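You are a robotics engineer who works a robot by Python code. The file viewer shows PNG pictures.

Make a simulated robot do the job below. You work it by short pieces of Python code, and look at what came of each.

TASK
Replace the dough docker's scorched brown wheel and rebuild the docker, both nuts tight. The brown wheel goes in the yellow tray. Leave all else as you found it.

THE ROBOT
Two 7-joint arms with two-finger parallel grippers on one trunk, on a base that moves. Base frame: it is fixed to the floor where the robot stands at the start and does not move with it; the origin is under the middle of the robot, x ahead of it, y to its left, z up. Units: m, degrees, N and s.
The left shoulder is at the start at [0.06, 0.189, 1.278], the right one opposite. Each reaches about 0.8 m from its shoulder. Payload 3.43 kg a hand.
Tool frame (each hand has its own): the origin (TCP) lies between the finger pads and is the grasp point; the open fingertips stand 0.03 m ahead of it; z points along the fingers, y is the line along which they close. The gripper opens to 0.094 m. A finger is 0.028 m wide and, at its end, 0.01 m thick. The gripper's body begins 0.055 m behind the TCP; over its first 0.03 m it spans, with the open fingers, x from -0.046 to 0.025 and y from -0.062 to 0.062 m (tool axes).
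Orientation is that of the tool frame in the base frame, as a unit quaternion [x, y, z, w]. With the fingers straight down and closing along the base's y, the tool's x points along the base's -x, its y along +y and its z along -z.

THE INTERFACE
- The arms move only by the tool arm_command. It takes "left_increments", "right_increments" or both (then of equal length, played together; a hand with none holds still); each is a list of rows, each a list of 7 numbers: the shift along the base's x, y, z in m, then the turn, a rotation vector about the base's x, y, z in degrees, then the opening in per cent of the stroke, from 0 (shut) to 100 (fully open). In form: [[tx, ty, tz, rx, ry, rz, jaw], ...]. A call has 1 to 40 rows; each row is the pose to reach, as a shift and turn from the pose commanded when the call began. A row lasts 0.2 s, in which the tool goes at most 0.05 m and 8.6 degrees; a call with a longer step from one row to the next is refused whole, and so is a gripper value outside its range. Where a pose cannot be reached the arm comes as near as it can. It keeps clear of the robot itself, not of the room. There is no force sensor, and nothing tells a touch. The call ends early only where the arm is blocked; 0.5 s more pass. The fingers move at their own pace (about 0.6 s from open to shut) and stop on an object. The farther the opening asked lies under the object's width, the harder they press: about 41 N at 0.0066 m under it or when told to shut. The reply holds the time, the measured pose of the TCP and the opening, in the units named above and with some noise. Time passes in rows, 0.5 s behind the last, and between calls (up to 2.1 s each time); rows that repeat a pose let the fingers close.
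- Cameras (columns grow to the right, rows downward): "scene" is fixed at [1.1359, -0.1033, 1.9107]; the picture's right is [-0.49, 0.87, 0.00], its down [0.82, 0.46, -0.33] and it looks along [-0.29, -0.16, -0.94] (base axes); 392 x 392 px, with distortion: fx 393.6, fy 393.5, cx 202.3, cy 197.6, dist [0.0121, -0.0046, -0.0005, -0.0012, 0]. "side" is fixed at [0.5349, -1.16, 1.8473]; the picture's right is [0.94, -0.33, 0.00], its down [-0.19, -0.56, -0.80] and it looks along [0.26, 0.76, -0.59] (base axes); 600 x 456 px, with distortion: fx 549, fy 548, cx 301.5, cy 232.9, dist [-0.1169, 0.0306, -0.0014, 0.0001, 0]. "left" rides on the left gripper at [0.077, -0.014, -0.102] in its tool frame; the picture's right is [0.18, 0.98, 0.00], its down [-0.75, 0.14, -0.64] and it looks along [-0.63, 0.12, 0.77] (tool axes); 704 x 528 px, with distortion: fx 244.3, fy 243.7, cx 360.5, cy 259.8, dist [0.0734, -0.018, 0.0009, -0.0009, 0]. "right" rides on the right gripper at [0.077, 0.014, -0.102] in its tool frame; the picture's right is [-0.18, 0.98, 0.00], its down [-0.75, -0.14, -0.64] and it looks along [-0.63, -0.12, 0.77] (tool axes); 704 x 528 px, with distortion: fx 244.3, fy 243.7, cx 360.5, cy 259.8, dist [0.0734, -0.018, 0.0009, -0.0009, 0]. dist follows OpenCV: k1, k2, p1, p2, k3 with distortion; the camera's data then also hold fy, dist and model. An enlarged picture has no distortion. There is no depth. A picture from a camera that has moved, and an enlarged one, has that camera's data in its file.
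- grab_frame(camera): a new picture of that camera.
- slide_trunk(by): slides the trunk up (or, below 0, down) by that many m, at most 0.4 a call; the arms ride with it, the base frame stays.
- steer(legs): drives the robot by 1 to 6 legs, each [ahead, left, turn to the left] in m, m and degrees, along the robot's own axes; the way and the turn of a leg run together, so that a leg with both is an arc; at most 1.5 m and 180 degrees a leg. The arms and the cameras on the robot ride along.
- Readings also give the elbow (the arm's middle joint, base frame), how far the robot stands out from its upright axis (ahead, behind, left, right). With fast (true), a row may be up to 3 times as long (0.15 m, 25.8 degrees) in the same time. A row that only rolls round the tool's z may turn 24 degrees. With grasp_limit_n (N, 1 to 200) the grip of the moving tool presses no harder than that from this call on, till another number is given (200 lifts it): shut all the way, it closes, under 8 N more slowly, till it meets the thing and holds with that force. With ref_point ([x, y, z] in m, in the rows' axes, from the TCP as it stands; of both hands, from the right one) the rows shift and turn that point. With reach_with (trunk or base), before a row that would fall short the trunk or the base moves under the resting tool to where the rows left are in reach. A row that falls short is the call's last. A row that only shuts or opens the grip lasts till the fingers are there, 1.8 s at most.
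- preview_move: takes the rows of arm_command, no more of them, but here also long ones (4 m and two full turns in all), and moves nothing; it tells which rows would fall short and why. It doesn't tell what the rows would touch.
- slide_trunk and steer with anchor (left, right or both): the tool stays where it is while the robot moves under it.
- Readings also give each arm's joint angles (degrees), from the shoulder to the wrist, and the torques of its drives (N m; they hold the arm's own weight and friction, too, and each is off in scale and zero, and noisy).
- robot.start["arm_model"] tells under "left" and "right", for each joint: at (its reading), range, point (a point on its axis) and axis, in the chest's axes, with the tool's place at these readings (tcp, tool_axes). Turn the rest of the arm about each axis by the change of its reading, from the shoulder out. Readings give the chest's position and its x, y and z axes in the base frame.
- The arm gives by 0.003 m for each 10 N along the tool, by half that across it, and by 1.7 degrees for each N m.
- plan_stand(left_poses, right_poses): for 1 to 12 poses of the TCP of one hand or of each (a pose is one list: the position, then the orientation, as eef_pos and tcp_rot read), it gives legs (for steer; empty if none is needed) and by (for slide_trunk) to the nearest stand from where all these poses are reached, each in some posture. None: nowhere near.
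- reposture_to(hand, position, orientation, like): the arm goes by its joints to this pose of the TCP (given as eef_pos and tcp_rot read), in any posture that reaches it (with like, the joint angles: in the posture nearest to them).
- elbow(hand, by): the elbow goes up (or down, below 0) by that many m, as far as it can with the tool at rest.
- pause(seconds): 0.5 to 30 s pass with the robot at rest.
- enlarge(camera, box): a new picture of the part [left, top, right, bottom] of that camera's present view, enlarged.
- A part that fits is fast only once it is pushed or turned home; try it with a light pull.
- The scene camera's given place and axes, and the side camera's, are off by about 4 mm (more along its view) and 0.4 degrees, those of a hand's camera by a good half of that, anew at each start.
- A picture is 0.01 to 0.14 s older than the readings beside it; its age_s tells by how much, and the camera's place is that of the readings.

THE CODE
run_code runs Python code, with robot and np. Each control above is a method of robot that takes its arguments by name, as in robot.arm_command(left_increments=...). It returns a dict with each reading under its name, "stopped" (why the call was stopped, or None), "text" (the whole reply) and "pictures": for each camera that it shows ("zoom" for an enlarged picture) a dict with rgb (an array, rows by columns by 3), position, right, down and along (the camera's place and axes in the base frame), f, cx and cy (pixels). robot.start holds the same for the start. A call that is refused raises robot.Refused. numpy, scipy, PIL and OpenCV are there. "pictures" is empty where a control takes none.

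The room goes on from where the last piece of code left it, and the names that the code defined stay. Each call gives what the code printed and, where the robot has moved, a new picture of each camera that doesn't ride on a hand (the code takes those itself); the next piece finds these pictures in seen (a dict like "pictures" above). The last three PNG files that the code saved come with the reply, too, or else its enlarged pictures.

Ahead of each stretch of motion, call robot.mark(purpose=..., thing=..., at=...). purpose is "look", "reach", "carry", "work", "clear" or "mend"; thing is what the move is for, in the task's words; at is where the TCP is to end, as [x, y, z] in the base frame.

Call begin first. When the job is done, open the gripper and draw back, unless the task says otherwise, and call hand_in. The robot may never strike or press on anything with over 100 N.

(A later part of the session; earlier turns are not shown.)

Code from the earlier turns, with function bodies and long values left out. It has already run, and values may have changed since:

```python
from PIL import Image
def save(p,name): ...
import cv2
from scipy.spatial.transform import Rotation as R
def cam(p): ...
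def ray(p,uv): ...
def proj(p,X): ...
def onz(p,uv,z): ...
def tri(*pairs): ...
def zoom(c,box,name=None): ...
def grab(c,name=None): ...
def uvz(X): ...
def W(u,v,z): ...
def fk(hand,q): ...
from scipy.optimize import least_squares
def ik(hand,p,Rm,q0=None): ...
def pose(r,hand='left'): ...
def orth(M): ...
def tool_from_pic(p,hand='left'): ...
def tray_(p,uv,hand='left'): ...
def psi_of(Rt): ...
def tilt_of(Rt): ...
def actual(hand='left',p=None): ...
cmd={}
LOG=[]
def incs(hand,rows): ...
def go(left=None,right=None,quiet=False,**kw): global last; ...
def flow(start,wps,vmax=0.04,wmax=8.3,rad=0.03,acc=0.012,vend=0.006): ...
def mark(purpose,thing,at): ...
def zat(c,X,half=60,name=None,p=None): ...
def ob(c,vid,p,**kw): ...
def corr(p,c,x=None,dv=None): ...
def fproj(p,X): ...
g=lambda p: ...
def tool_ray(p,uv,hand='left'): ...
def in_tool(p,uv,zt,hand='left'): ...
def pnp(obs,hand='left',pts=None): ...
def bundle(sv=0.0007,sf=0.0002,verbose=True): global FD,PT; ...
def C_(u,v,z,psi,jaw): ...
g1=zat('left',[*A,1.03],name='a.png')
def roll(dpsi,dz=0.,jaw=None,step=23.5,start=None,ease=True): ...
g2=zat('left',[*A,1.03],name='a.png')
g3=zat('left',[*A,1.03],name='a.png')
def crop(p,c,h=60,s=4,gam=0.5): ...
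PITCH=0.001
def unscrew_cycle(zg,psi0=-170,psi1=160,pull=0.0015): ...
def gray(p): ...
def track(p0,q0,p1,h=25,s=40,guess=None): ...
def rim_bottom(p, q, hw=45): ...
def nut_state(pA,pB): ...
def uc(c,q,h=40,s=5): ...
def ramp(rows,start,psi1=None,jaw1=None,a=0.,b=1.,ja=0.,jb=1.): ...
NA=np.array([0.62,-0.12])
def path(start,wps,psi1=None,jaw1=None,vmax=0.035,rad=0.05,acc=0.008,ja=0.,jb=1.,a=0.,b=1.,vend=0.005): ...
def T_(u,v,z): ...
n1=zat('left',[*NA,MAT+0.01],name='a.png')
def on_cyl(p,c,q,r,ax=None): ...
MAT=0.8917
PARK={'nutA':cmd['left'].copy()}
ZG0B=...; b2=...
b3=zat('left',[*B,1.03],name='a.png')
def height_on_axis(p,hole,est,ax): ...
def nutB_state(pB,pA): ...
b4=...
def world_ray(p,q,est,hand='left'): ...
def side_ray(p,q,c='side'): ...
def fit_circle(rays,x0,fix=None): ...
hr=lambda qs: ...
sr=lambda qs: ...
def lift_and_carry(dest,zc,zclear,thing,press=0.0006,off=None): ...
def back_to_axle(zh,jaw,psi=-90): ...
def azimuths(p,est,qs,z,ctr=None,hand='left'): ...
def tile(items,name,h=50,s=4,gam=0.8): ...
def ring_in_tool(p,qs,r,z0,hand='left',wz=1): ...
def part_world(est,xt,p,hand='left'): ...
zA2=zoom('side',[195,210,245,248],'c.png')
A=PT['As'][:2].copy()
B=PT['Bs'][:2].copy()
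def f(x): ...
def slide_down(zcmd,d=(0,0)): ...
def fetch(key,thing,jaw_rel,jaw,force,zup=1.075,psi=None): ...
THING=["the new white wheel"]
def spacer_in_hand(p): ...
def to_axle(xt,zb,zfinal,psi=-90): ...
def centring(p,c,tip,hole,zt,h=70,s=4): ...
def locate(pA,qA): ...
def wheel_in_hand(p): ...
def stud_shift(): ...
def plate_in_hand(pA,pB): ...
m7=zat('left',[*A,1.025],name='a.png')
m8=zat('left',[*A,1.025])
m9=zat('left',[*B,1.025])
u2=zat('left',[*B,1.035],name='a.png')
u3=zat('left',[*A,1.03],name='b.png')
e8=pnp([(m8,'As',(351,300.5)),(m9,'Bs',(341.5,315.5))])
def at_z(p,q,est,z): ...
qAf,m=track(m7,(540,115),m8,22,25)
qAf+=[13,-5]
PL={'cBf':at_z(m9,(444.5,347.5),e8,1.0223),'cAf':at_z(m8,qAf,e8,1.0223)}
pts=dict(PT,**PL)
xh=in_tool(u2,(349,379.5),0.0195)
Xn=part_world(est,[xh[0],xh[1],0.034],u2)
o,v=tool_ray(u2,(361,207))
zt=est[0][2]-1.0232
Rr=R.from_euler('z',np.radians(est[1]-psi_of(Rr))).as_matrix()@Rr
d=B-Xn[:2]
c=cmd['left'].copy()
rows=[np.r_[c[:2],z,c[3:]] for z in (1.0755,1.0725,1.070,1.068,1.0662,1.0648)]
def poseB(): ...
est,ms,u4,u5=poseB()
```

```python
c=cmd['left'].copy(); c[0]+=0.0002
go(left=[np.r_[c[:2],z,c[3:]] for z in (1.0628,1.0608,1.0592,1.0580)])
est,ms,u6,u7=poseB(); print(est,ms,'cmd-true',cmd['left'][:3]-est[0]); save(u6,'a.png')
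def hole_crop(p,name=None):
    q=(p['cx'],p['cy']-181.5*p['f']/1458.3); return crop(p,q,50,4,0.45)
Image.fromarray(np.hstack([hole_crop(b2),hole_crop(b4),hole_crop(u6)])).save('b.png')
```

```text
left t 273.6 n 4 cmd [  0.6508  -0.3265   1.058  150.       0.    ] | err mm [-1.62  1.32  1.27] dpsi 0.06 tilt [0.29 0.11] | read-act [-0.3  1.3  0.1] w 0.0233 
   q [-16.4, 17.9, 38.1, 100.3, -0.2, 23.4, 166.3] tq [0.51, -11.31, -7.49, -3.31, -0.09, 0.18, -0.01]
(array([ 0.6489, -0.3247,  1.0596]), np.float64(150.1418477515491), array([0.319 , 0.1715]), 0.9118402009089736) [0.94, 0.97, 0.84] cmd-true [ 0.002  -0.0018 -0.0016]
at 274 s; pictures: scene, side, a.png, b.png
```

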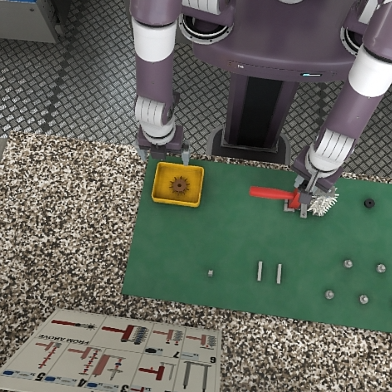

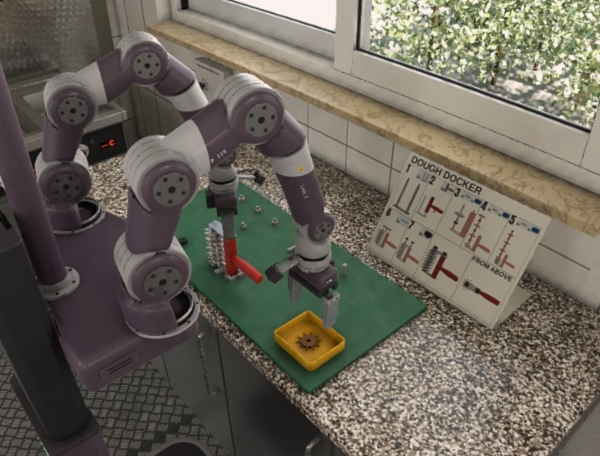

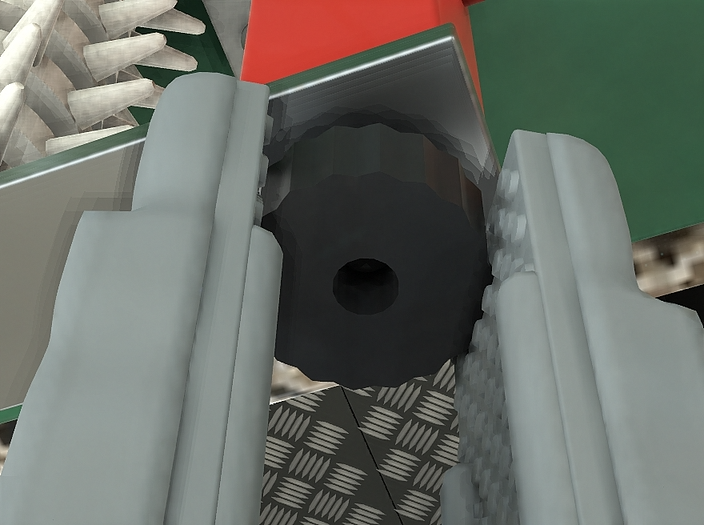

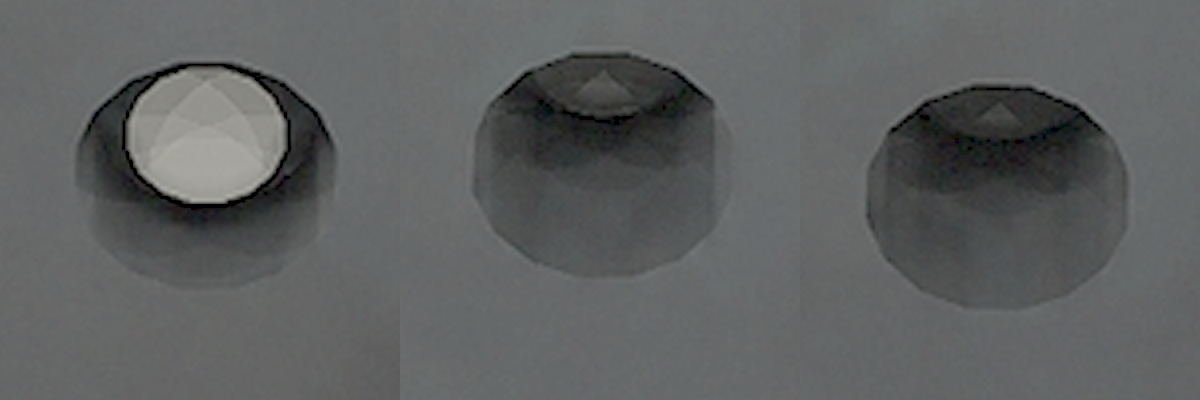

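```python
mark('work',THING[0],[*B,1.056])
rows=roll(-16,dz=-0.0006,step=8); rows+=roll(-314,dz=-0.0014,start=rows[-1])
go(left=rows); inB=330
u8=zat('left',[*B,1.035],name='a.png')
Image.fromarray(np.hstack([hole_crop(b2),hole_crop(u6),hole_crop(u8)])).save('b.png')
```

```text
left t 277.3 n 17 cmd [   0.6508   -0.3265    1.056  -180.        0.    ] | err mm [-2.76  1.3   1.83] dpsi -0.03 tilt [0.04 0.1 ] | read-act [1.6 0.4 0.6] w 0.0233 
   q [-16.4, 18.5, 37.6, 100.5, -0.4, 23.3, -163.6] tq [0.55, -9.37, -5.79, -2.49, -0.04, 0.16, -0.04]
at 277 s; pictures: scene, side, a.png, b.png
```

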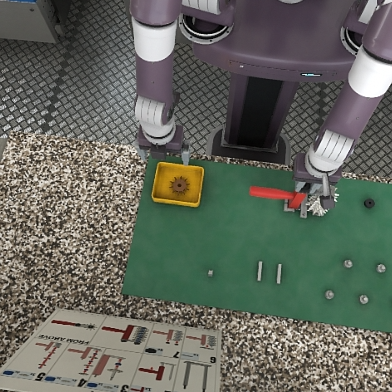

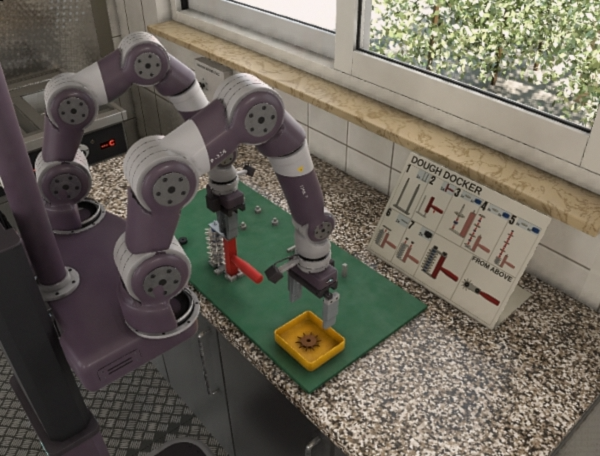

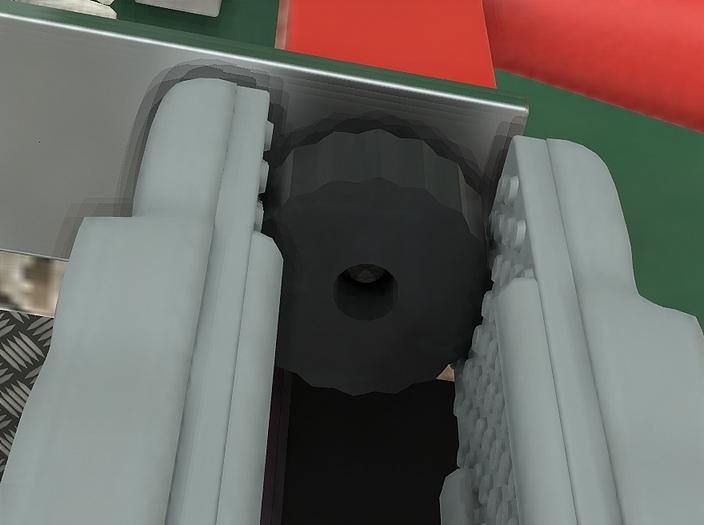

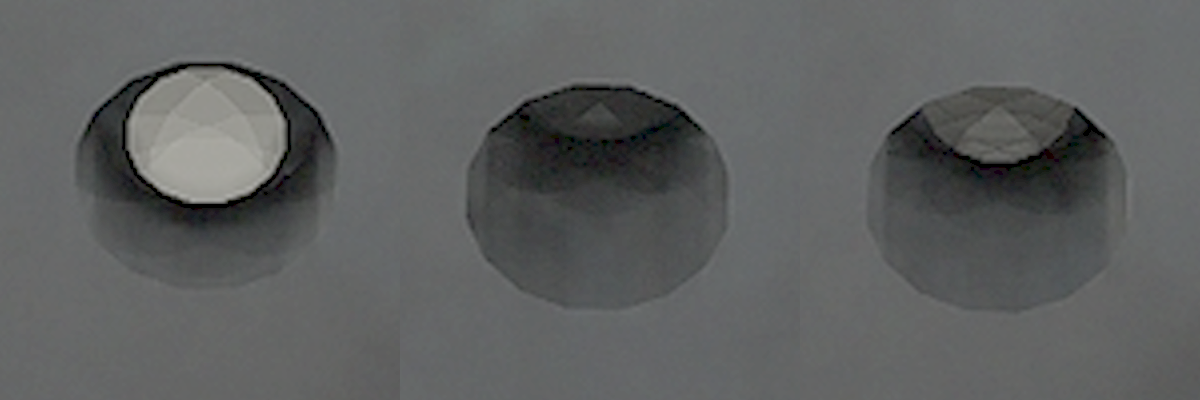

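```python
def screw_cycle(xy,zg,psi0,psi1,push=0.0004):
    c=cmd['left'].copy(); o=c.copy(); o[4]=36
    back=roll(psi0-c[3],dz=zg-c[2],start=o)
    for i,r_ in enumerate(back): r_[:2]=c[:2]+(np.array(xy)-c[:2])*(i+1)/len(back)
    sh=back[-1].copy(); sh[4]=0
    fw=roll(psi1-psi0,dz=PITCH*(psi1-psi0)/360-push,start=sh)
    return go(left=[o]+back+[back[-1],sh]+fw)
XYB=(0.6511,-0.3262); rem=0.00307; ims=[hole_crop(b2)]
for k in range(2):
    r=screw_cycle(XYB,ZG0B+rem,150,-180); rem-=PITCH*330/360; inB+=330
    u9=zat('left',[*B,1.035]); ims.append(hole_crop(u9))
    assert abs(r['left_joint torques'][6])<0.2
Image.fromarray(np.hstack(ims)).save('b.png'); print(rem)
```

```text
left t 285.6 n 35 cmd [   0.6511   -0.3262    1.0566 -180.        0.    ] | err mm [-1.93  1.13  1.11] dpsi 0.02 tilt [0.01 0.13] | read-act [0.2 0.3 0.4] w 0.0249 
   q [-16.4, 18.9, 37.0, 100.9, -0.2, 23.1, -163.7] tq [0.74, -10.95, -6.51, -2.87, -0.13, 0.03, -0.06]
left t 293.8 n 35 cmd [   0.6511   -0.3262    1.0556 -180.        0.    ] | err mm [-4.02  2.77  0.86] dpsi -0.04 tilt [-0.03 -0.24] | read-act [2.4 0.4 0.1] w 0.0237 
   q [-16.1, 19.1, 36.9, 101.1, 0.5, 22.8, -164.6] tq [1.49, -11.61, -6.99, -3.09, -0.2, 0.18, 0.01]
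0.0012366666666666663
at 294 s; pictures: scene, side, b.png
```

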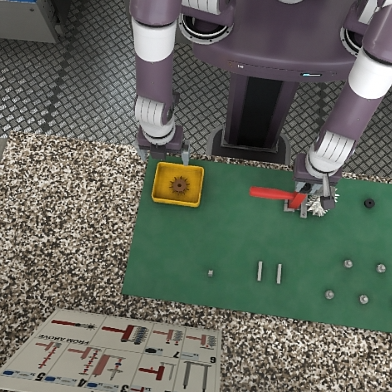

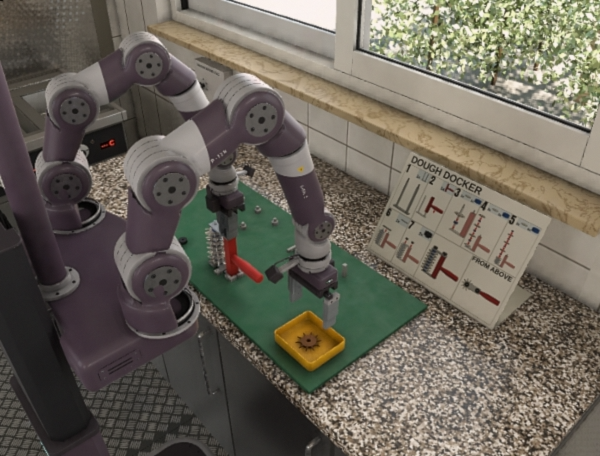

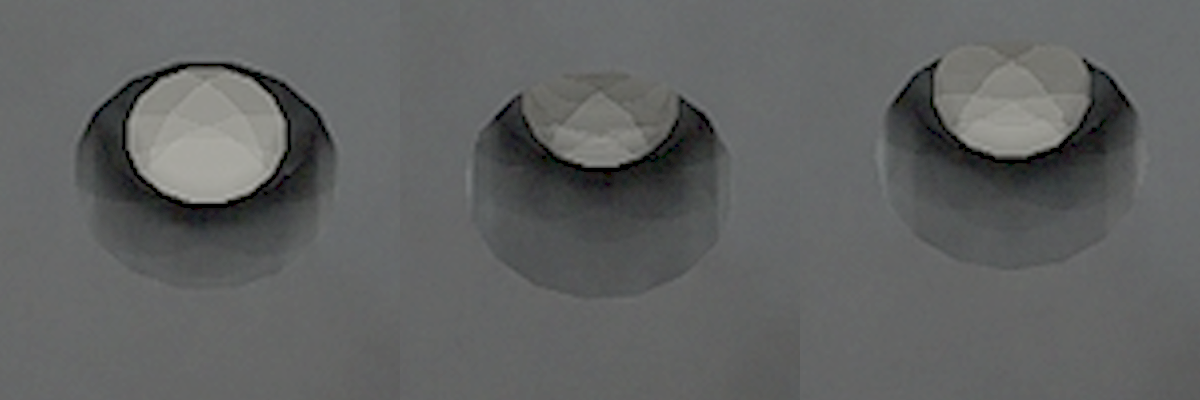

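```python
r=screw_cycle(XYB,ZG0B+rem,150,-180); rem-=PITCH*330/360; inB+=330
u10=zat('left',[*B,1.035]); ims=[hole_crop(b2),hole_crop(u10)]
assert abs(r['left_joint torques'][6])<0.2
r=screw_cycle(XYB,ZG0B+rem,20,-50,push=0.0); rem-=PITCH*70/360; inB+=70
u11=zat('left',[*B,1.035],name='a.png'); ims.append(hole_crop(u11))
Image.fromarray(np.hstack(ims)).save('b.png'); print(rem)
```

```text
left t 301.9 n 35 cmd [   0.6511   -0.3262    1.0547 -180.        0.    ] | err mm [-4.04  3.1   0.33] dpsi 0.10 tilt [-0.14  0.15] | read-act [ 2.6 -0.5  1.2] w 0.0231 
   q [-16.4, 19.4, 36.7, 101.1, -0.2, 22.9, -163.5] tq [0.79, -11.05, -6.26, -2.75, -0.09, 0.05, -0.06]
left t 306.4 n 17 cmd [  0.6511  -0.3262   1.0549 -50.       0.    ] | err mm [-2.38 -0.09  1.3 ] dpsi -0.23 tilt [-0.04 -0.08] | read-act [1.  2.9 0.2] w 0.0249 
   q [-16.1, 19.2, 36.8, 101.1, 0.3, 22.8, -34.5] tq [1.42, -10.62, -6.01, -2.43, -0.34, 0.29, -0.02]
0.00012555555555555508
at 306 s; pictures: scene, side, a.png, b.png
```

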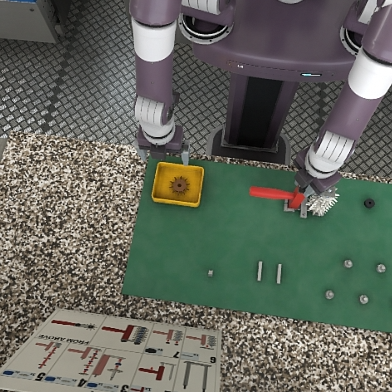

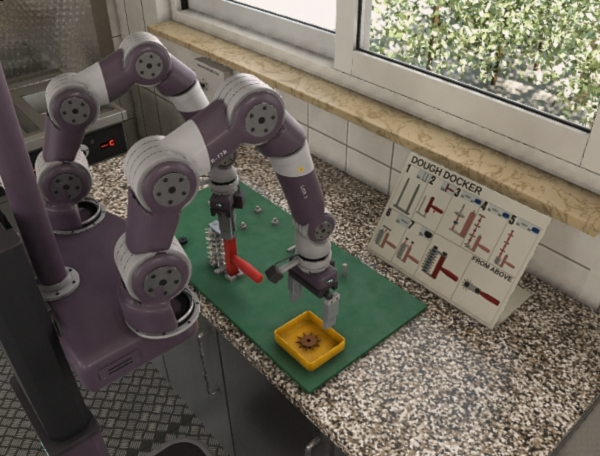

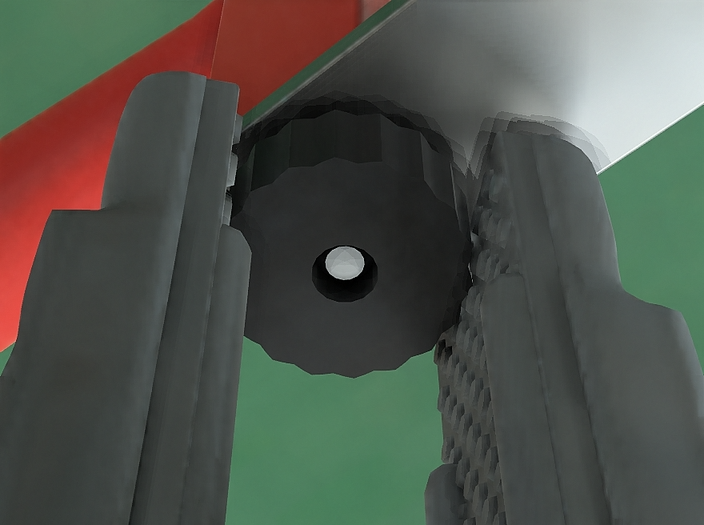

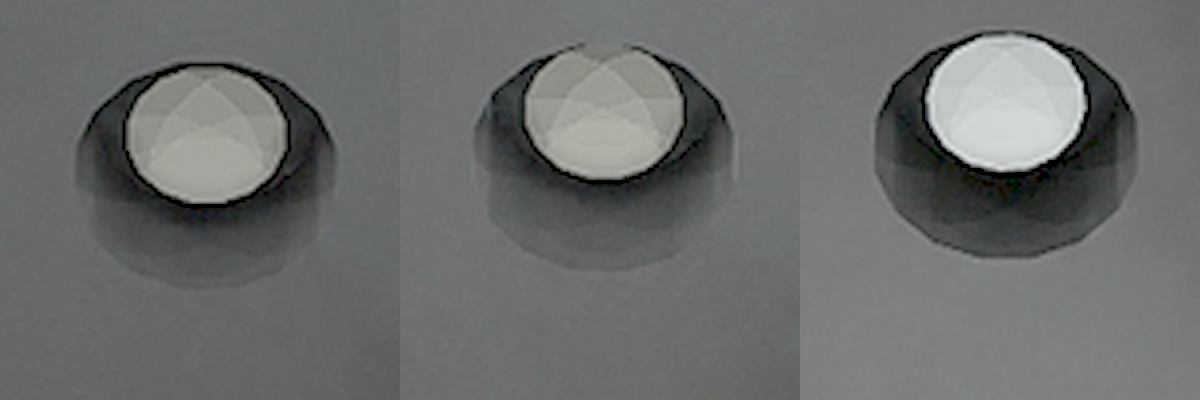

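```python
def rib_phase(p,zt=0.0192):
    """angle of the ribs in the tool frame (mod 22.5), from the far rim"""
    g=cv2.GaussianBlur(np.asarray(p['rgb']).astype(np.float32),(0,0),0.8); P,Rt=tool_from_pic(p); cp=corr(p,'left')
    def pix(X): return proj(cp,P+np.atleast_2d(X)@Rt.T)
    ang=np.radians(np.arange(135,225,1.0)); rs=np.arange(0.0105,0.0150,0.00005); edge=[]
    for a_ in ang:
        uv=pix(np.c_[rs*np.cos(a_),rs*np.sin(a_),np.full(len(rs),zt)]).astype(np.float32)
        val=cv2.remap(g,uv[None,:,0],uv[None,:,1],cv2.INTER_LINEAR)[0]
        dd=np.linalg.norm(val-np.median(val[:8],0),axis=1); edge.append(rs[np.argmax(dd>14)])
    edge=np.array(edge); Am=np.c_[np.ones_like(ang),np.cos(ang),np.sin(ang),np.cos(16*ang),np.sin(16*ang)]
    co=np.linalg.lstsq(Am,edge,rcond=None)[0]
    return round(float(np.degrees(np.arctan2(co[4],co[3]))/16%22.5),1),round(float(np.hypot(co[3],co[4])*1000),2)
def snug(steps,X,stop):
    for s_ in steps:
        r=go(left=roll(-s_,step=8),quiet=True); p=zat('left',[*X,1.035]); L_=LOG[-1]
        print('psi',cmd['left'][3],'lag %.2f'%((L_['psi']-cmd['left'][3]+180)%360-180),'tq',r['left_joint torques'],'w',r['left_grip_width'],'ribs',rib_phase(p))
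        if abs(r['left_joint torques'][6])>stop: break
    return p
print(rib_phase(u11))
u12=snug([16,12,10,8,8,8,8],B,0.15); save(u12,'a.png')
```

```text
(6.8, 0.25)
psi -66.0 lag -0.14 tq [1.82, -11.06, -6.15, -2.29, -0.19, 0.24, -0.01] w 0.0249 ribs (6.8, 0.25)
psi -78.0 lag -0.08 tq [1.09, -10.7, -6.65, -2.6, -0.07, 0.32, -0.03] w 0.0249 ribs (6.7, 0.26)
psi -88.0 lag 0.14 tq [1.19, -11.95, -7.09, -2.99, -0.1, 0.21, -0.07] w 0.0249 ribs (7.0, 0.24)
psi -96.0 lag 0.16 tq [1.04, -10.83, -6.46, -2.82, -0.11, 0.12, -0.06] w 0.0249 ribs (6.9, 0.25)
psi -104.0 lag 0.31 tq [0.71, -10.85, -6.39, -2.7, -0.16, 0.05, -0.14] w 0.0249 ribs (6.8, 0.26)
psi -112.0 lag 0.45 tq [0.58, -10.71, -6.59, -2.65, -0.26, 0.04, -0.24] w 0.0249 ribs (6.8, 0.25)
at 310 s; pictures: scene, side, a.png
```

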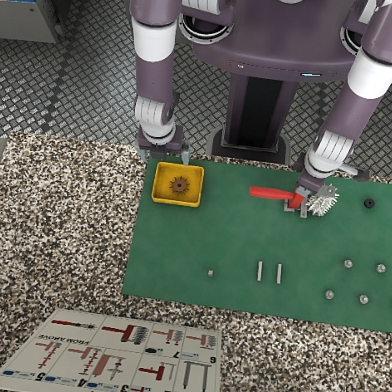

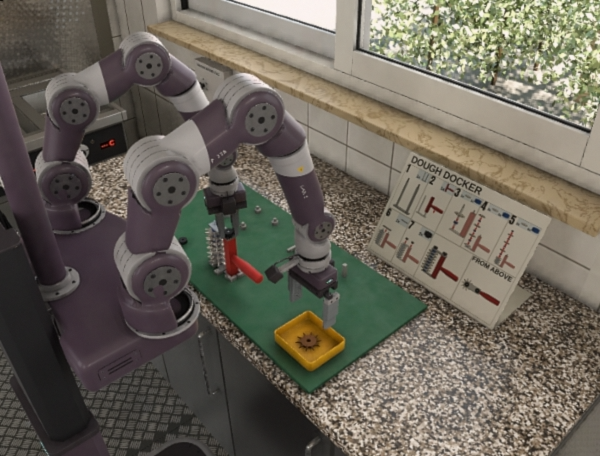

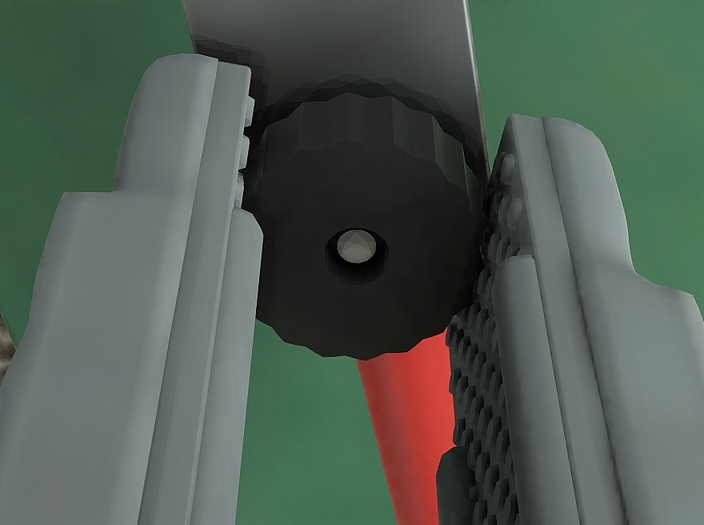

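```python
print('original ribs',rib_phase(b2),'at psi -179.8; now',rib_phase(u12),'at',LOG[-1]['psi'])
def snug(steps,X,stop,slip=2.5):
    p0=zat('left',[*X,1.035]); ph0=rib_phase(p0)[0]
    for s_ in steps:
        r=go(left=roll(-s_,step=8),quiet=True); p=zat('left',[*X,1.035]); L_=LOG[-1]; ph=rib_phase(p); sl=(ph[0]-ph0+11.25)%22.5-11.25
        print('psi',cmd['left'][3],'lag %.2f'%((L_['psi']-cmd['left'][3]+180)%360-180),'tq',r['left_joint torques'],'w',r['left_grip_width'],'ribs',ph,'slip %.1f'%sl)
        if abs(r['left_joint torques'][6])>stop or abs(sl)>slip: break
    return p
u13=snug([8,8,6,6,6,6],B,0.7); save(u13,'a.png')
Image.fromarray(np.hstack([hole_crop(b2),hole_crop(u13)])).save('b.png')
```

```text
original ribs (1.1, 0.23) at psi -179.8; now (6.8, 0.25) at -111.55334289787076
psi -120.0 lag 0.50 tq [0.63, -10.92, -6.41, -2.81, -0.24, 0.05, -0.29] w 0.0249 ribs (6.9, 0.25) slip 0.1
psi -128.0 lag 0.70 tq [0.4, -11.21, -7.38, -3.37, -0.37, 0.14, -0.37] w 0.0249 ribs (6.7, 0.26) slip -0.1
psi -134.0 lag 0.67 tq [0.32, -10.87, -6.36, -2.74, -0.41, 0.04, -0.36] w 0.0249 ribs (3.1, 0.23) slip -3.7
at 312 s; pictures: scene, side, a.png, b.png
```

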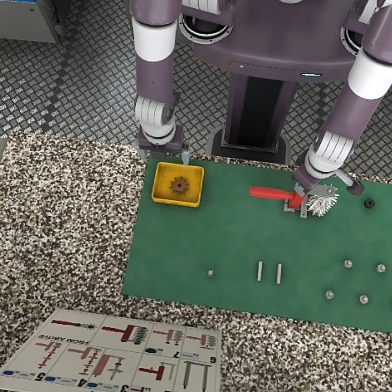

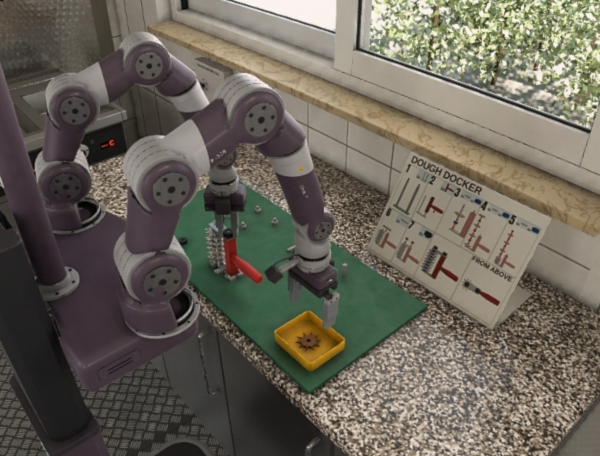

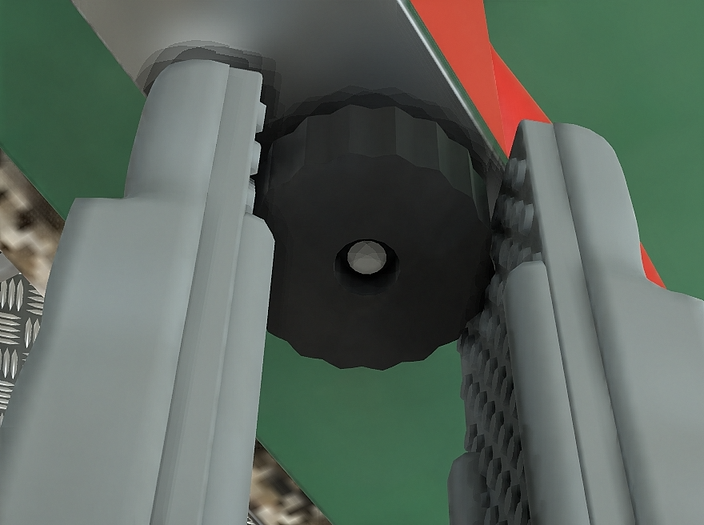

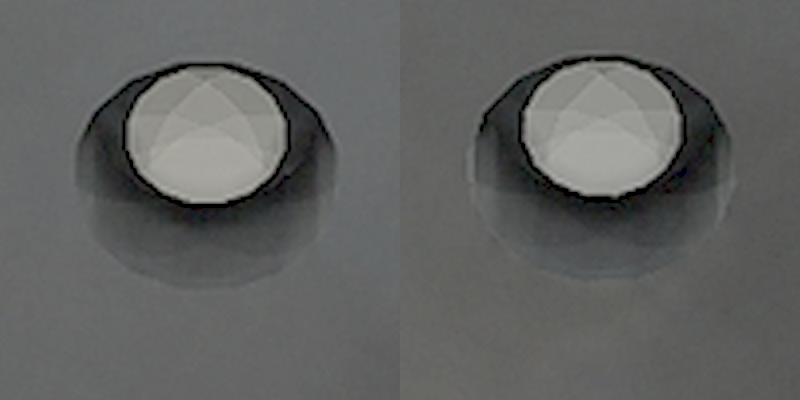

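```python
from scipy.ndimage import map_coordinates
def edge_circle(p,c0,r0,zt,angs,sign,hw=0.0006):
    """fit a circle at tool depth zt to the strongest radial edge"""
    g=np.log(cv2.GaussianBlur(gray(p),(0,0),0.7)+5); P,Rt=tool_from_pic(p); cp=corr(p,'left'); c=np.array(c0,float)
    for it in range(3):
        rs=np.arange(r0-hw,r0+hw,0.00002); pts=[]
        for a_ in np.radians(angs):
            prof=0
            for da in (-0.04,0,0.04):
                X=np.c_[c[0]+rs*np.cos(a_+da),c[1]+rs*np.sin(a_+da),np.full(len(rs),zt)]; uv=proj(cp,P+X@Rt.T)
                prof=prof+map_coordinates(g,[uv[:,1],uv[:,0]],order=1)
            dd=cv2.GaussianBlur(np.gradient(prof)[None,:]*sign,(0,0),2)[0]; k=np.argmax(dd); pts.append(c+rs[k]*np.array([np.cos(a_),np.sin(a_)]))
        pts=np.array(pts); s=least_squares(lambda x:(np.linalg.norm(pts-x[:2],axis=1)-x[2])*1e4,[*c,r0],x_scale=1e-4,loss='soft_l1',f_scale=0.3); c=s.x[:2]
    return s.x
def stud_depth(p,qh,qs):
    h=edge_circle(p,in_tool(p,qh,0.019)[:2],0.0032,0.019,np.r_[np.arange(-75,76,5)],1)
    s=edge_circle(p,in_tool(p,qs,0.021)[:2],0.002,0.021,np.r_[np.arange(50,311,6)],-1,0.0005)
    o,_=tool_ray(p,qh); slope=(o[0]-h[0])/(0.019-o[2])
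    return round((0.002+(s[0]-h[0])/slope)*1000,3),round(h[2]*1000,2),round(s[2]*1000,2),round((s[1]-h[1])*1000,2)
def hc(p,x,y): return (int(p['cx'])-50+x/4,int(p['cy']-181.5)-50+y/4)
for n,p,qh,qs in [('orig B',b2,(350,298),(350,288)),('orig B hover',None,0,0),('1320',u10,hc(u10,205,157),hc(u10,205,110)),('1390',u11,(345,273),(345,263)),('1452',u12,(356,256),(356,246)),('1470',u13,(366.5,267),(366.5,257)),('orig A',g1,(355,307),(355,297)),('A -30',g2,(361,295),(361,285))]:
    if p is not None: print(n,stud_depth(p,qh,qs))
print([(round(l['cmd'][3]),l['w']) for l in LOG if l['h']=='left' and 0.0225<l['w']<0.026][:20])
for n,p in [('g1',g1),('g2',g2),('g3',g3),('b2',b2),('b3',b3),('b4',b4),('u8',u8),('u9',u9),('u10',u10),('u11',u11)]: print(n,rib_phase(p),end='; ')
```

```text
orig B (np.float64(1.714), np.float64(3.23), np.float64(2.02), np.float64(0.04))
1320 (np.float64(1.873), np.float64(3.17), np.float64(2.0), np.float64(0.01))
1390 (np.float64(1.777), np.float64(3.21), np.float64(2.03), np.float64(0.02))
1452 (np.float64(1.695), np.float64(3.22), np.float64(2.01), np.float64(0.03))
1470 (np.float64(1.643), np.float64(3.19), np.float64(2.01), np.float64(0.06))
orig A (np.float64(1.715), np.float64(3.24), np.float64(2.02), np.float64(0.04))
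A -30 (np.float64(1.694), np.float64(3.21), np.float64(2.02), np.float64(0.04))
[(-170, 0.024), (-140, 0.024), (160, 0.024), (160, 0.0247), (160, 0.0231), (160, 0.0241), (160, 0.0245), (160, 0.0245), (-5, 0.0245), (-5, 0.0245), (-180, 0.0248), (150, 0.0248), (150, 0.0239), (150, 0.0236), (150, 0.0247), (150, 0.0235), (10, 0.0235), (10, 0.0232), (150, 0.0232), (150, 0.0232)]
g1 (13.3, 0.22); g2 (12.4, 0.18); g3 (12.7, 0.17); b2 (1.1, 0.23); b3 (1.4, 0.25); b4 (11.8, 0.23); u8 (16.5, 0.07); u9 (20.1, 0.25); u10 (7.8, 0.26); u11 (6.8, 0.25);
at 312 s; pictures: none, as the robot has not moved
```

```python
def snug2(steps,X,stop=0.8):
    for s_ in steps:
        r=go(left=roll(-s_,step=8),quiet=True); p=zat('left',[*X,1.035]); L_=LOG[-1]; ph=rib_phase(p)
        print('psi',cmd['left'][3],'lag %.2f'%((L_['psi']-cmd['left'][3]+180)%360-180),'tq',r['left_joint torques'],'w',r['left_grip_width'],'ribs',ph,'world %.1f'%((L_['psi']-ph[0])%22.5))
        if abs(r['left_joint torques'][6])>stop: break
    return p
u14=snug2([10,10,10,10],B); save(u14,'a.png'); s1=zoom('side',[185,205,285,290],'b.png')
```

```text
psi -144.0 lag 0.05 tq [0.88, -11.33, -7.35, -3.09, -0.12, 0.36, -0.16] w 0.0241 ribs (13.3, 0.14) world 0.3
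psi -154.0 lag 0.72 tq [0.6, -10.53, -6.56, -2.78, -0.23, 0.27, -0.45] w 0.0227 ribs (6.3, 0.2) world 20.4
psi -164.0 lag 1.24 tq [0.48, -10.41, -6.18, -2.61, -0.53, 0.2, -0.54] w 0.0227 ribs (5.7, 0.18) world 11.5
psi -174.0 lag 0.98 tq [0.94, -11.5, -6.69, -2.66, -0.84, 0.34, -0.73] w 0.0228 ribs (4.8, 0.19) world 2.2
at 315 s; pictures: scene, side, a.png, b.png
```

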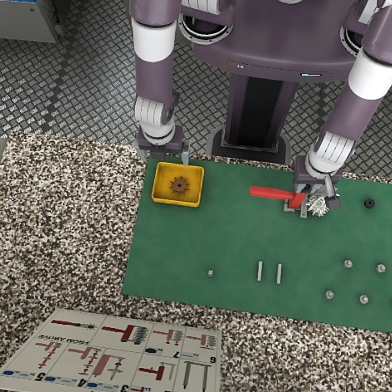

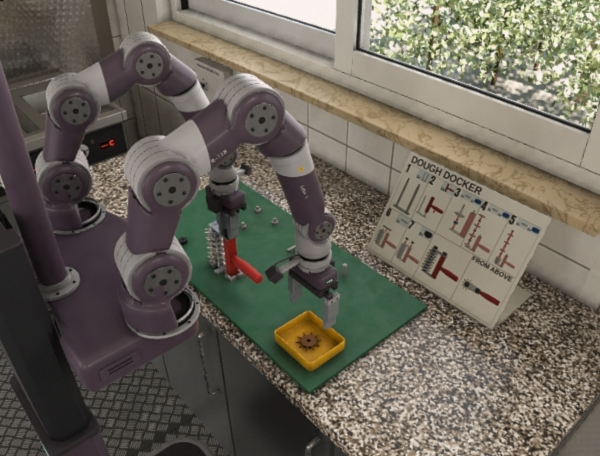

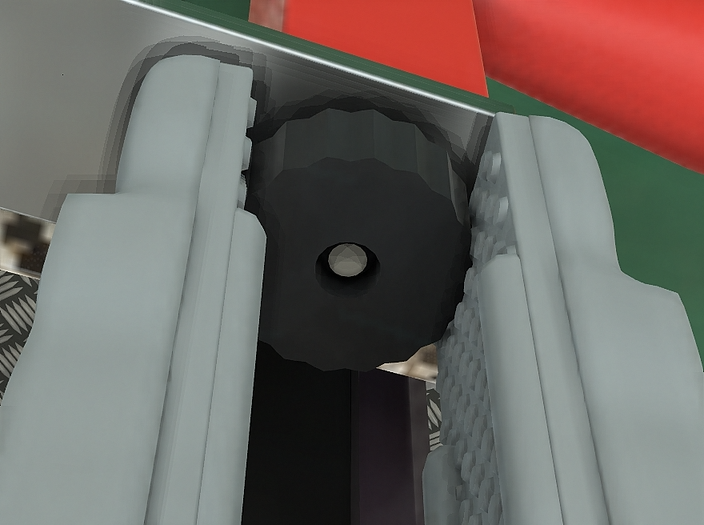

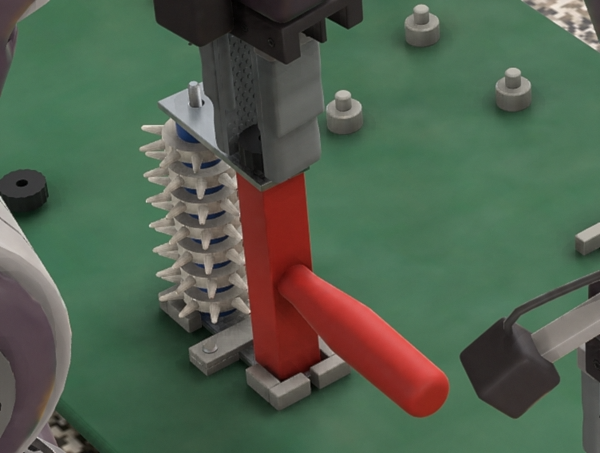

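```python
c=cmd['left'].copy(); mark('clear',THING[0],[*B,1.085]); o=c.copy(); o[4]=42
go(left=[o],quiet=True)
v0B=zat('left',[*B,1.035]); v0A=zat('left',[*A,1.03])
t=PARK['nutA'].copy(); t[4]=42; t[2]=0.9242; THING[0]="the docker's wheel-side nut"; mark('reach',THING[0],[*NA,0.925])
rows=path(o,[[o[0],o[1],1.097],[t[0],t[1],1.097],t[:3]],psi1=t[3],rad=[0.018,0.06],acc=0.007,vend=0.003,a=0.08,b=0.96)
r=go(left=rows+[t,np.r_[t[:4],0]])
v1=zat('left',[*NA,MAT+0.01],name='a.png'); zA6=zoom('side',[195,210,245,248],'b.png')
q,m=track(n1,(355.5,292),v1,45,30); print(q,m,in_tool(v1,q,0.0195))
print(track(zA2,(237,138),zA6,(14,18),20))
tile([(v0A,[*A,1.03]),(v0B,[*B,1.035])],'c.png',h=200,s=1)
```

```text
left t 321.1 n 25 cmd [ 0.6227 -0.1217  0.9242 -5.      0.    ] | err mm [-1.12  0.27  1.15] dpsi 0.18 tilt [ 0.19 -0.  ] | read-act [-0.9  0.8 -0.8] w 0.0247 
   q [19.8, 36.4, 47.2, 90.6, 1.4, 5.6, -26.4] tq [0.44, -12.97, -5.93, -1.78, 0.09, 0.05, -0.02]
[343.4315 293.6793] 0.9893780946731567 [ 0.0001 -0.0001  0.0195]
(array([239.959 , 133.2707]), 0.7443642020225525)
centre (352, 262)
centre (361, 262)
at 321 s; pictures: scene, side, a.png, b.png, c.png
```

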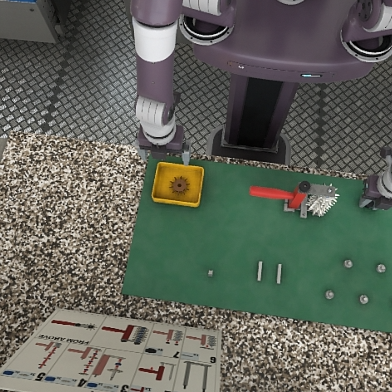

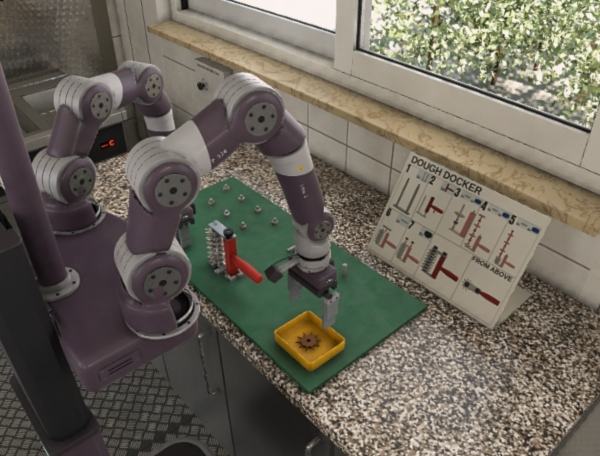

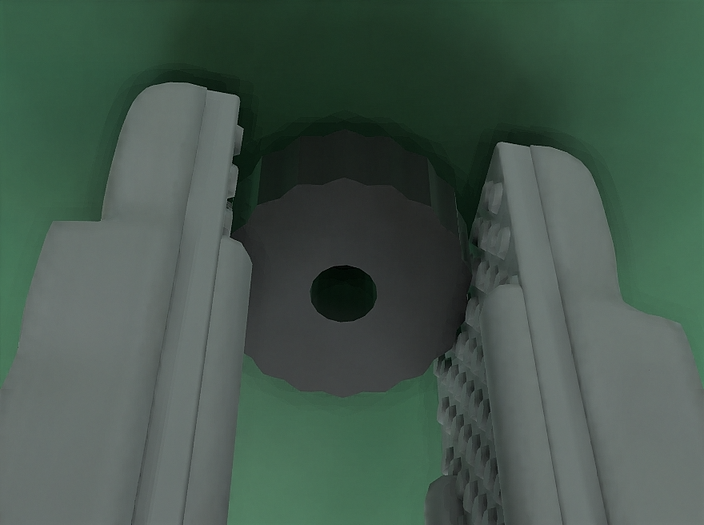

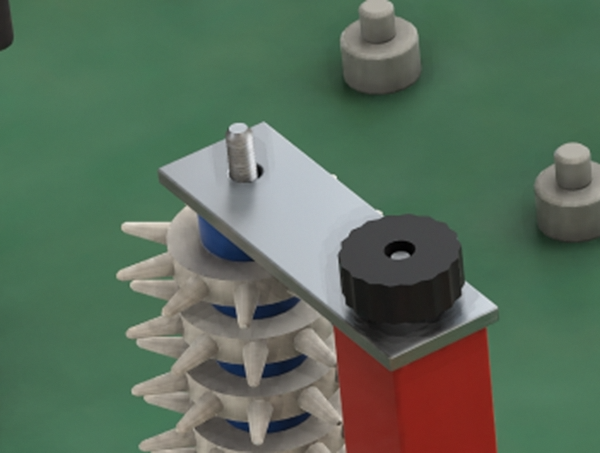

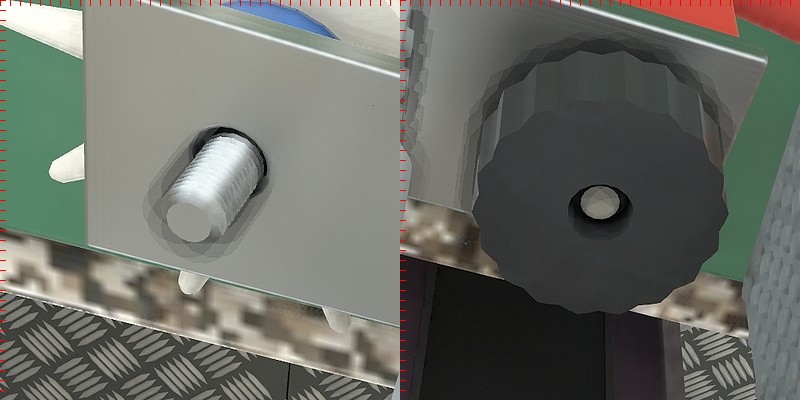

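```python
a_,ps,_=actual('left',v0A); best=None
for dz in np.arange(-0.003,0.003,0.0001):
    e_=(a_+[0,0,dz],ps); XA=at_z(v0A,(341,283),e_,1.0347); XB=at_z(v0B,(361,264),e_,1.0348); err=abs(np.linalg.norm(XA-XB)-np.linalg.norm(A-B))
    if best is None or err<best[0]: best=(err,dz,e_,XA,XB)
_,dz,e_,XA,XB=best; sh=np.r_[(A+B)/2-(XA+XB)[:2]/2,0]
FR2={'As':XA+sh,'Bs':XB+sh,'cAn':at_z(v0A,(239,308),e_,1.0223)+sh,'cBf':at_z(v0B,(527,121),e_,1.0223)+sh}; print(dz,sh,FR2)
A2=FR2['As'][:2]
OFF=np.array([0.0020,-0.0016,-0.0012])
mark('carry',THING[0],[*A2,1.0605]); c=cmd['left'].copy()
rows=path(c,[[c[0],c[1],1.107],T_(*A2,1.107),T_(*A2,1.079)],psi1=160,rad=[0.06,0.02],acc=0.006,vend=0.003,a=0.1,b=0.97)
go(left=rows+[rows[-1]])
v2=zat('left',[*A2,1.035],name='a.png'); v3=zat('left',[*B,1.033],name='b.png')
```

```text
0.0006999999999999936 [0.0004 0.0002 0.    ] {'As': array([ 0.6492, -0.2627,  1.0347]), 'Bs': array([ 0.6484, -0.3244,  1.0348]), 'cAn': array([ 0.6357, -0.2489,  1.0223]), 'cBf': array([ 0.6625, -0.3381,  1.0223])}
left t 326.4 n 24 cmd [  0.6512  -0.2643   1.0778 160.       0.    ] | err mm [-2.04  1.75  1.01] dpsi 0.09 tilt [ 0.05 -0.08] | read-act [ 0.2 -0.9 -0. ] w 0.0247 
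   q [-5.9, 13.7, 36.6, 104.3, 0.2, 25.2, 165.5] tq [0.17, -10.17, -6.75, -3.77, 0.01, -0.07, 0.04]
at 326 s; pictures: scene, side, a.png, b.png
```

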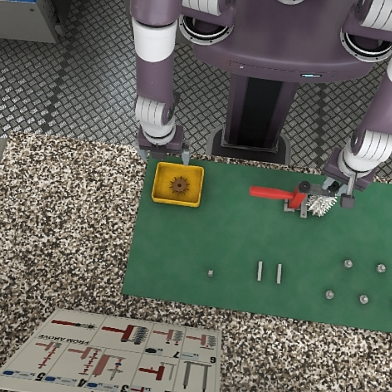

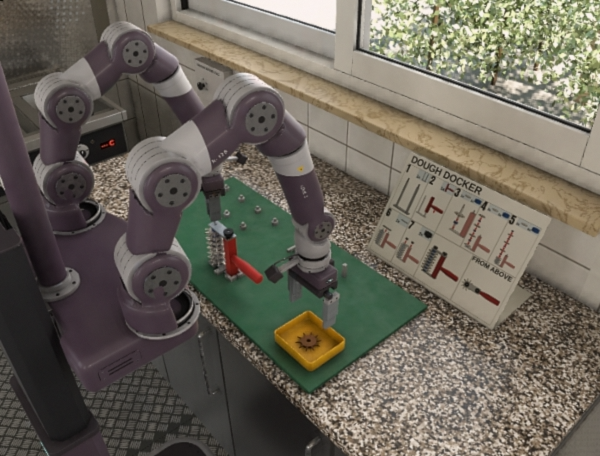

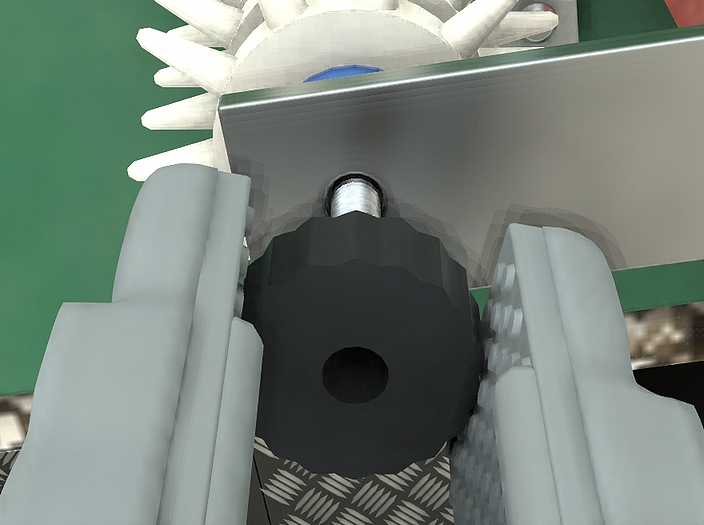

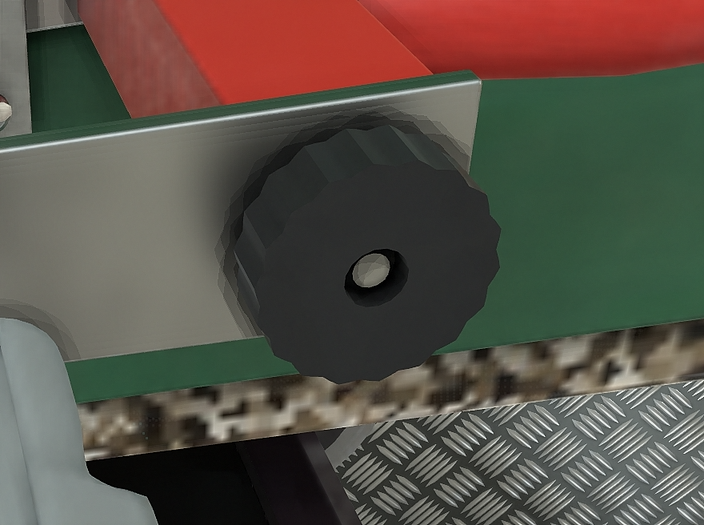

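```python
FR2['cAf']=FR2['cAn']+[0.0272,-0.00014,0]
est=pnp([(v3,'Bs',(371,270)),(v3,'cBf',(481,80)),(v2,'cAf',(218,107))],pts=FR2); print(est,'cmd-true',cmd['left'][:3]-est[0])
xh=in_tool(v2,(355.5,375),0.0195); Xn=part_world(est,[xh[0],xh[1],0.034],v2); d=A2-Xn[:2]; print('nut in hand',xh,'d',d)
o,v=tool_ray(v2,(355.5,203)); zt=est[0][2]-1.0232; print('shaft in tool',o+v*(zt-o[2])/v[2])
_,Rr=tool_from_pic(v2); Rr=R.from_euler('z',np.radians(est[1]-psi_of(Rr))).as_matrix()@Rr
print('stud predicted in tool',Rr.T@W(*(np.r_[A2,1.0232]-est[0])))
assert np.abs(d).max()<0.0015 and est[3]<1.5
c=cmd['left'].copy(); c[:2]+=d
go(left=[np.r_[c[:2],z,c[3:]] for z in (1.0757,1.0725,1.070,1.068,1.0662,1.0648)])
def poseA():
    a=zat('left',[*A2,1.035]); b=zat('left',[*B,1.033]); obs=[]; ms=[]
    for ref,p,n,q,h in [(v3,b,'Bs',(371,270),20),(v3,b,'cBf',(481,80),22)]:
        g_=proj(corr(p,'left'),W(*FR2[n]))[0]; qq,m=track(ref,q,p,h,30,guess=g_); obs.append((p,n,qq)); ms.append(round(m,2))
    return pnp(obs,pts=FR2),ms,a,b
est,ms,v4,v5=poseA(); print(est,ms,'cmd-true',cmd['left'][:3]-est[0]); save(v4,'a.png')
```

```text
(array([ 0.6485, -0.2627,  1.079 ]), np.float64(160.29107453263606), array([0.039 , 0.0093]), 0.8142611347871375) cmd-true [ 0.0027 -0.0016 -0.0012]
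nut in hand [ 0.0001 -0.0001  0.0195] d [0.0005 0.    ]
shaft in tool [ 0.0009 -0.0003  0.0558]
stud predicted in tool [ 0.0005 -0.0003  0.0558]
left t 328.0 n 6 cmd [  0.6517  -0.2643   1.0648 160.       0.    ] | err mm [-3.03  1.47  1.61] dpsi 0.13 tilt [ 0.05 -0.13] | read-act [ 1.2 -0.8 -0. ] w 0.0247 
   q [-6.0, 15.4, 37.6, 103.6, 0.2, 23.3, 165.6] tq [0.37, -10.77, -7.38, -3.37, 0.07, 0.05, -0.07]
(array([ 0.6486, -0.263 ,  1.0662]), np.float64(160.14445545193234), array([ 0.0419, -0.1084]), 0.48418754724990853) [0.9, 0.97] cmd-true [ 0.003  -0.0013 -0.0014]
at 328 s; pictures: scene, side, a.png
```

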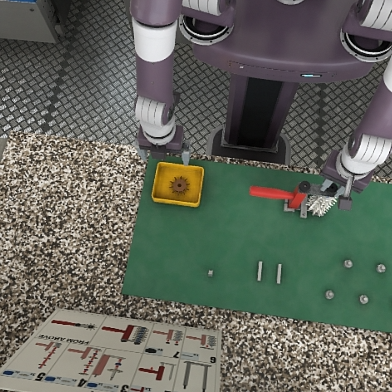

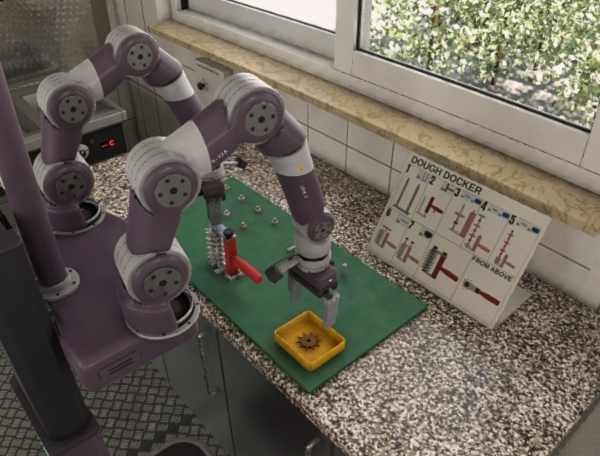

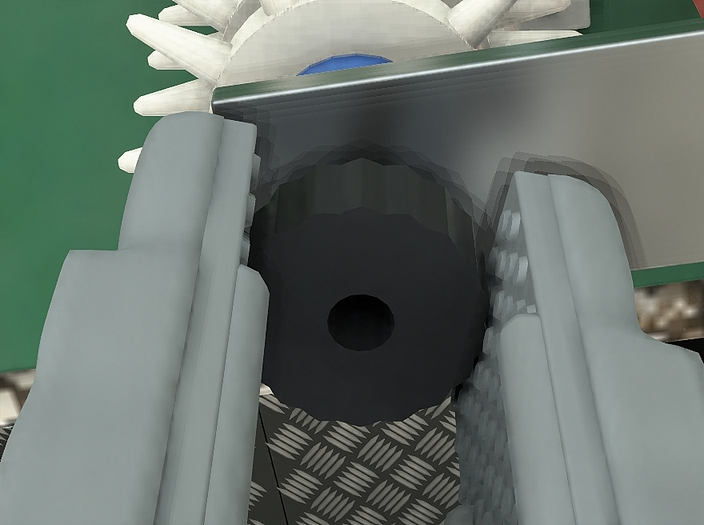

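```python
c=cmd['left'].copy(); c[0]+=0.0002; c[1]+=0.0001
go(left=[np.r_[c[:2],z,c[3:]] for z in (1.0628,1.0608,1.0592,1.0580)])
est,ms,v6,v7=poseA(); print(est,ms,'cmd-true',cmd['left'][:3]-est[0])
assert est[0][2]<1.0615
mark('work',THING[0],[*A2,1.056])
rows=roll(-16,dz=-0.0006,step=8); rows+=roll(-314,dz=-0.0012,start=rows[-1])
go(left=rows); inA=330
v8=zat('left',[*A2,1.035])
Image.fromarray(np.hstack([hole_crop(g1),hole_crop(v6),hole_crop(v8)])).save('b.png')
```

```text
left t 328.9 n 4 cmd [  0.6519  -0.2642   1.058  160.       0.    ] | err mm [-1.29  2.3   1.19] dpsi 0.08 tilt [ 0.   -0.03] | read-act [-1.1 -0.6  0.4] w 0.0247 
   q [-6.0, 16.3, 38.1, 103.2, 0.1, 22.4, 165.6] tq [1.33, -10.68, -7.39, -3.33, -0.09, 0.09, 0.01]
(array([ 0.649 , -0.2624,  1.0602]), np.float64(160.06641331320128), array([-0.008 , -0.0422]), 0.24910305272834227) [0.87, 0.98] cmd-true [ 0.0029 -0.0018 -0.0022]
left t 332.9 n 17 cmd [   0.6519   -0.2642    1.0562 -170.        0.    ] | err mm [-2.49  1.04  1.66] dpsi -0.30 tilt [0.15 0.12] | read-act [-1.1  0.1  1.2] w 0.0247 
   q [-6.0, 16.9, 37.5, 103.4, -0.2, 22.1, -164.4] tq [-0.38, -9.6, -6.13, -3.07, 0.03, -0.34, -0.05]
at 333 s; pictures: scene, side, b.png
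```

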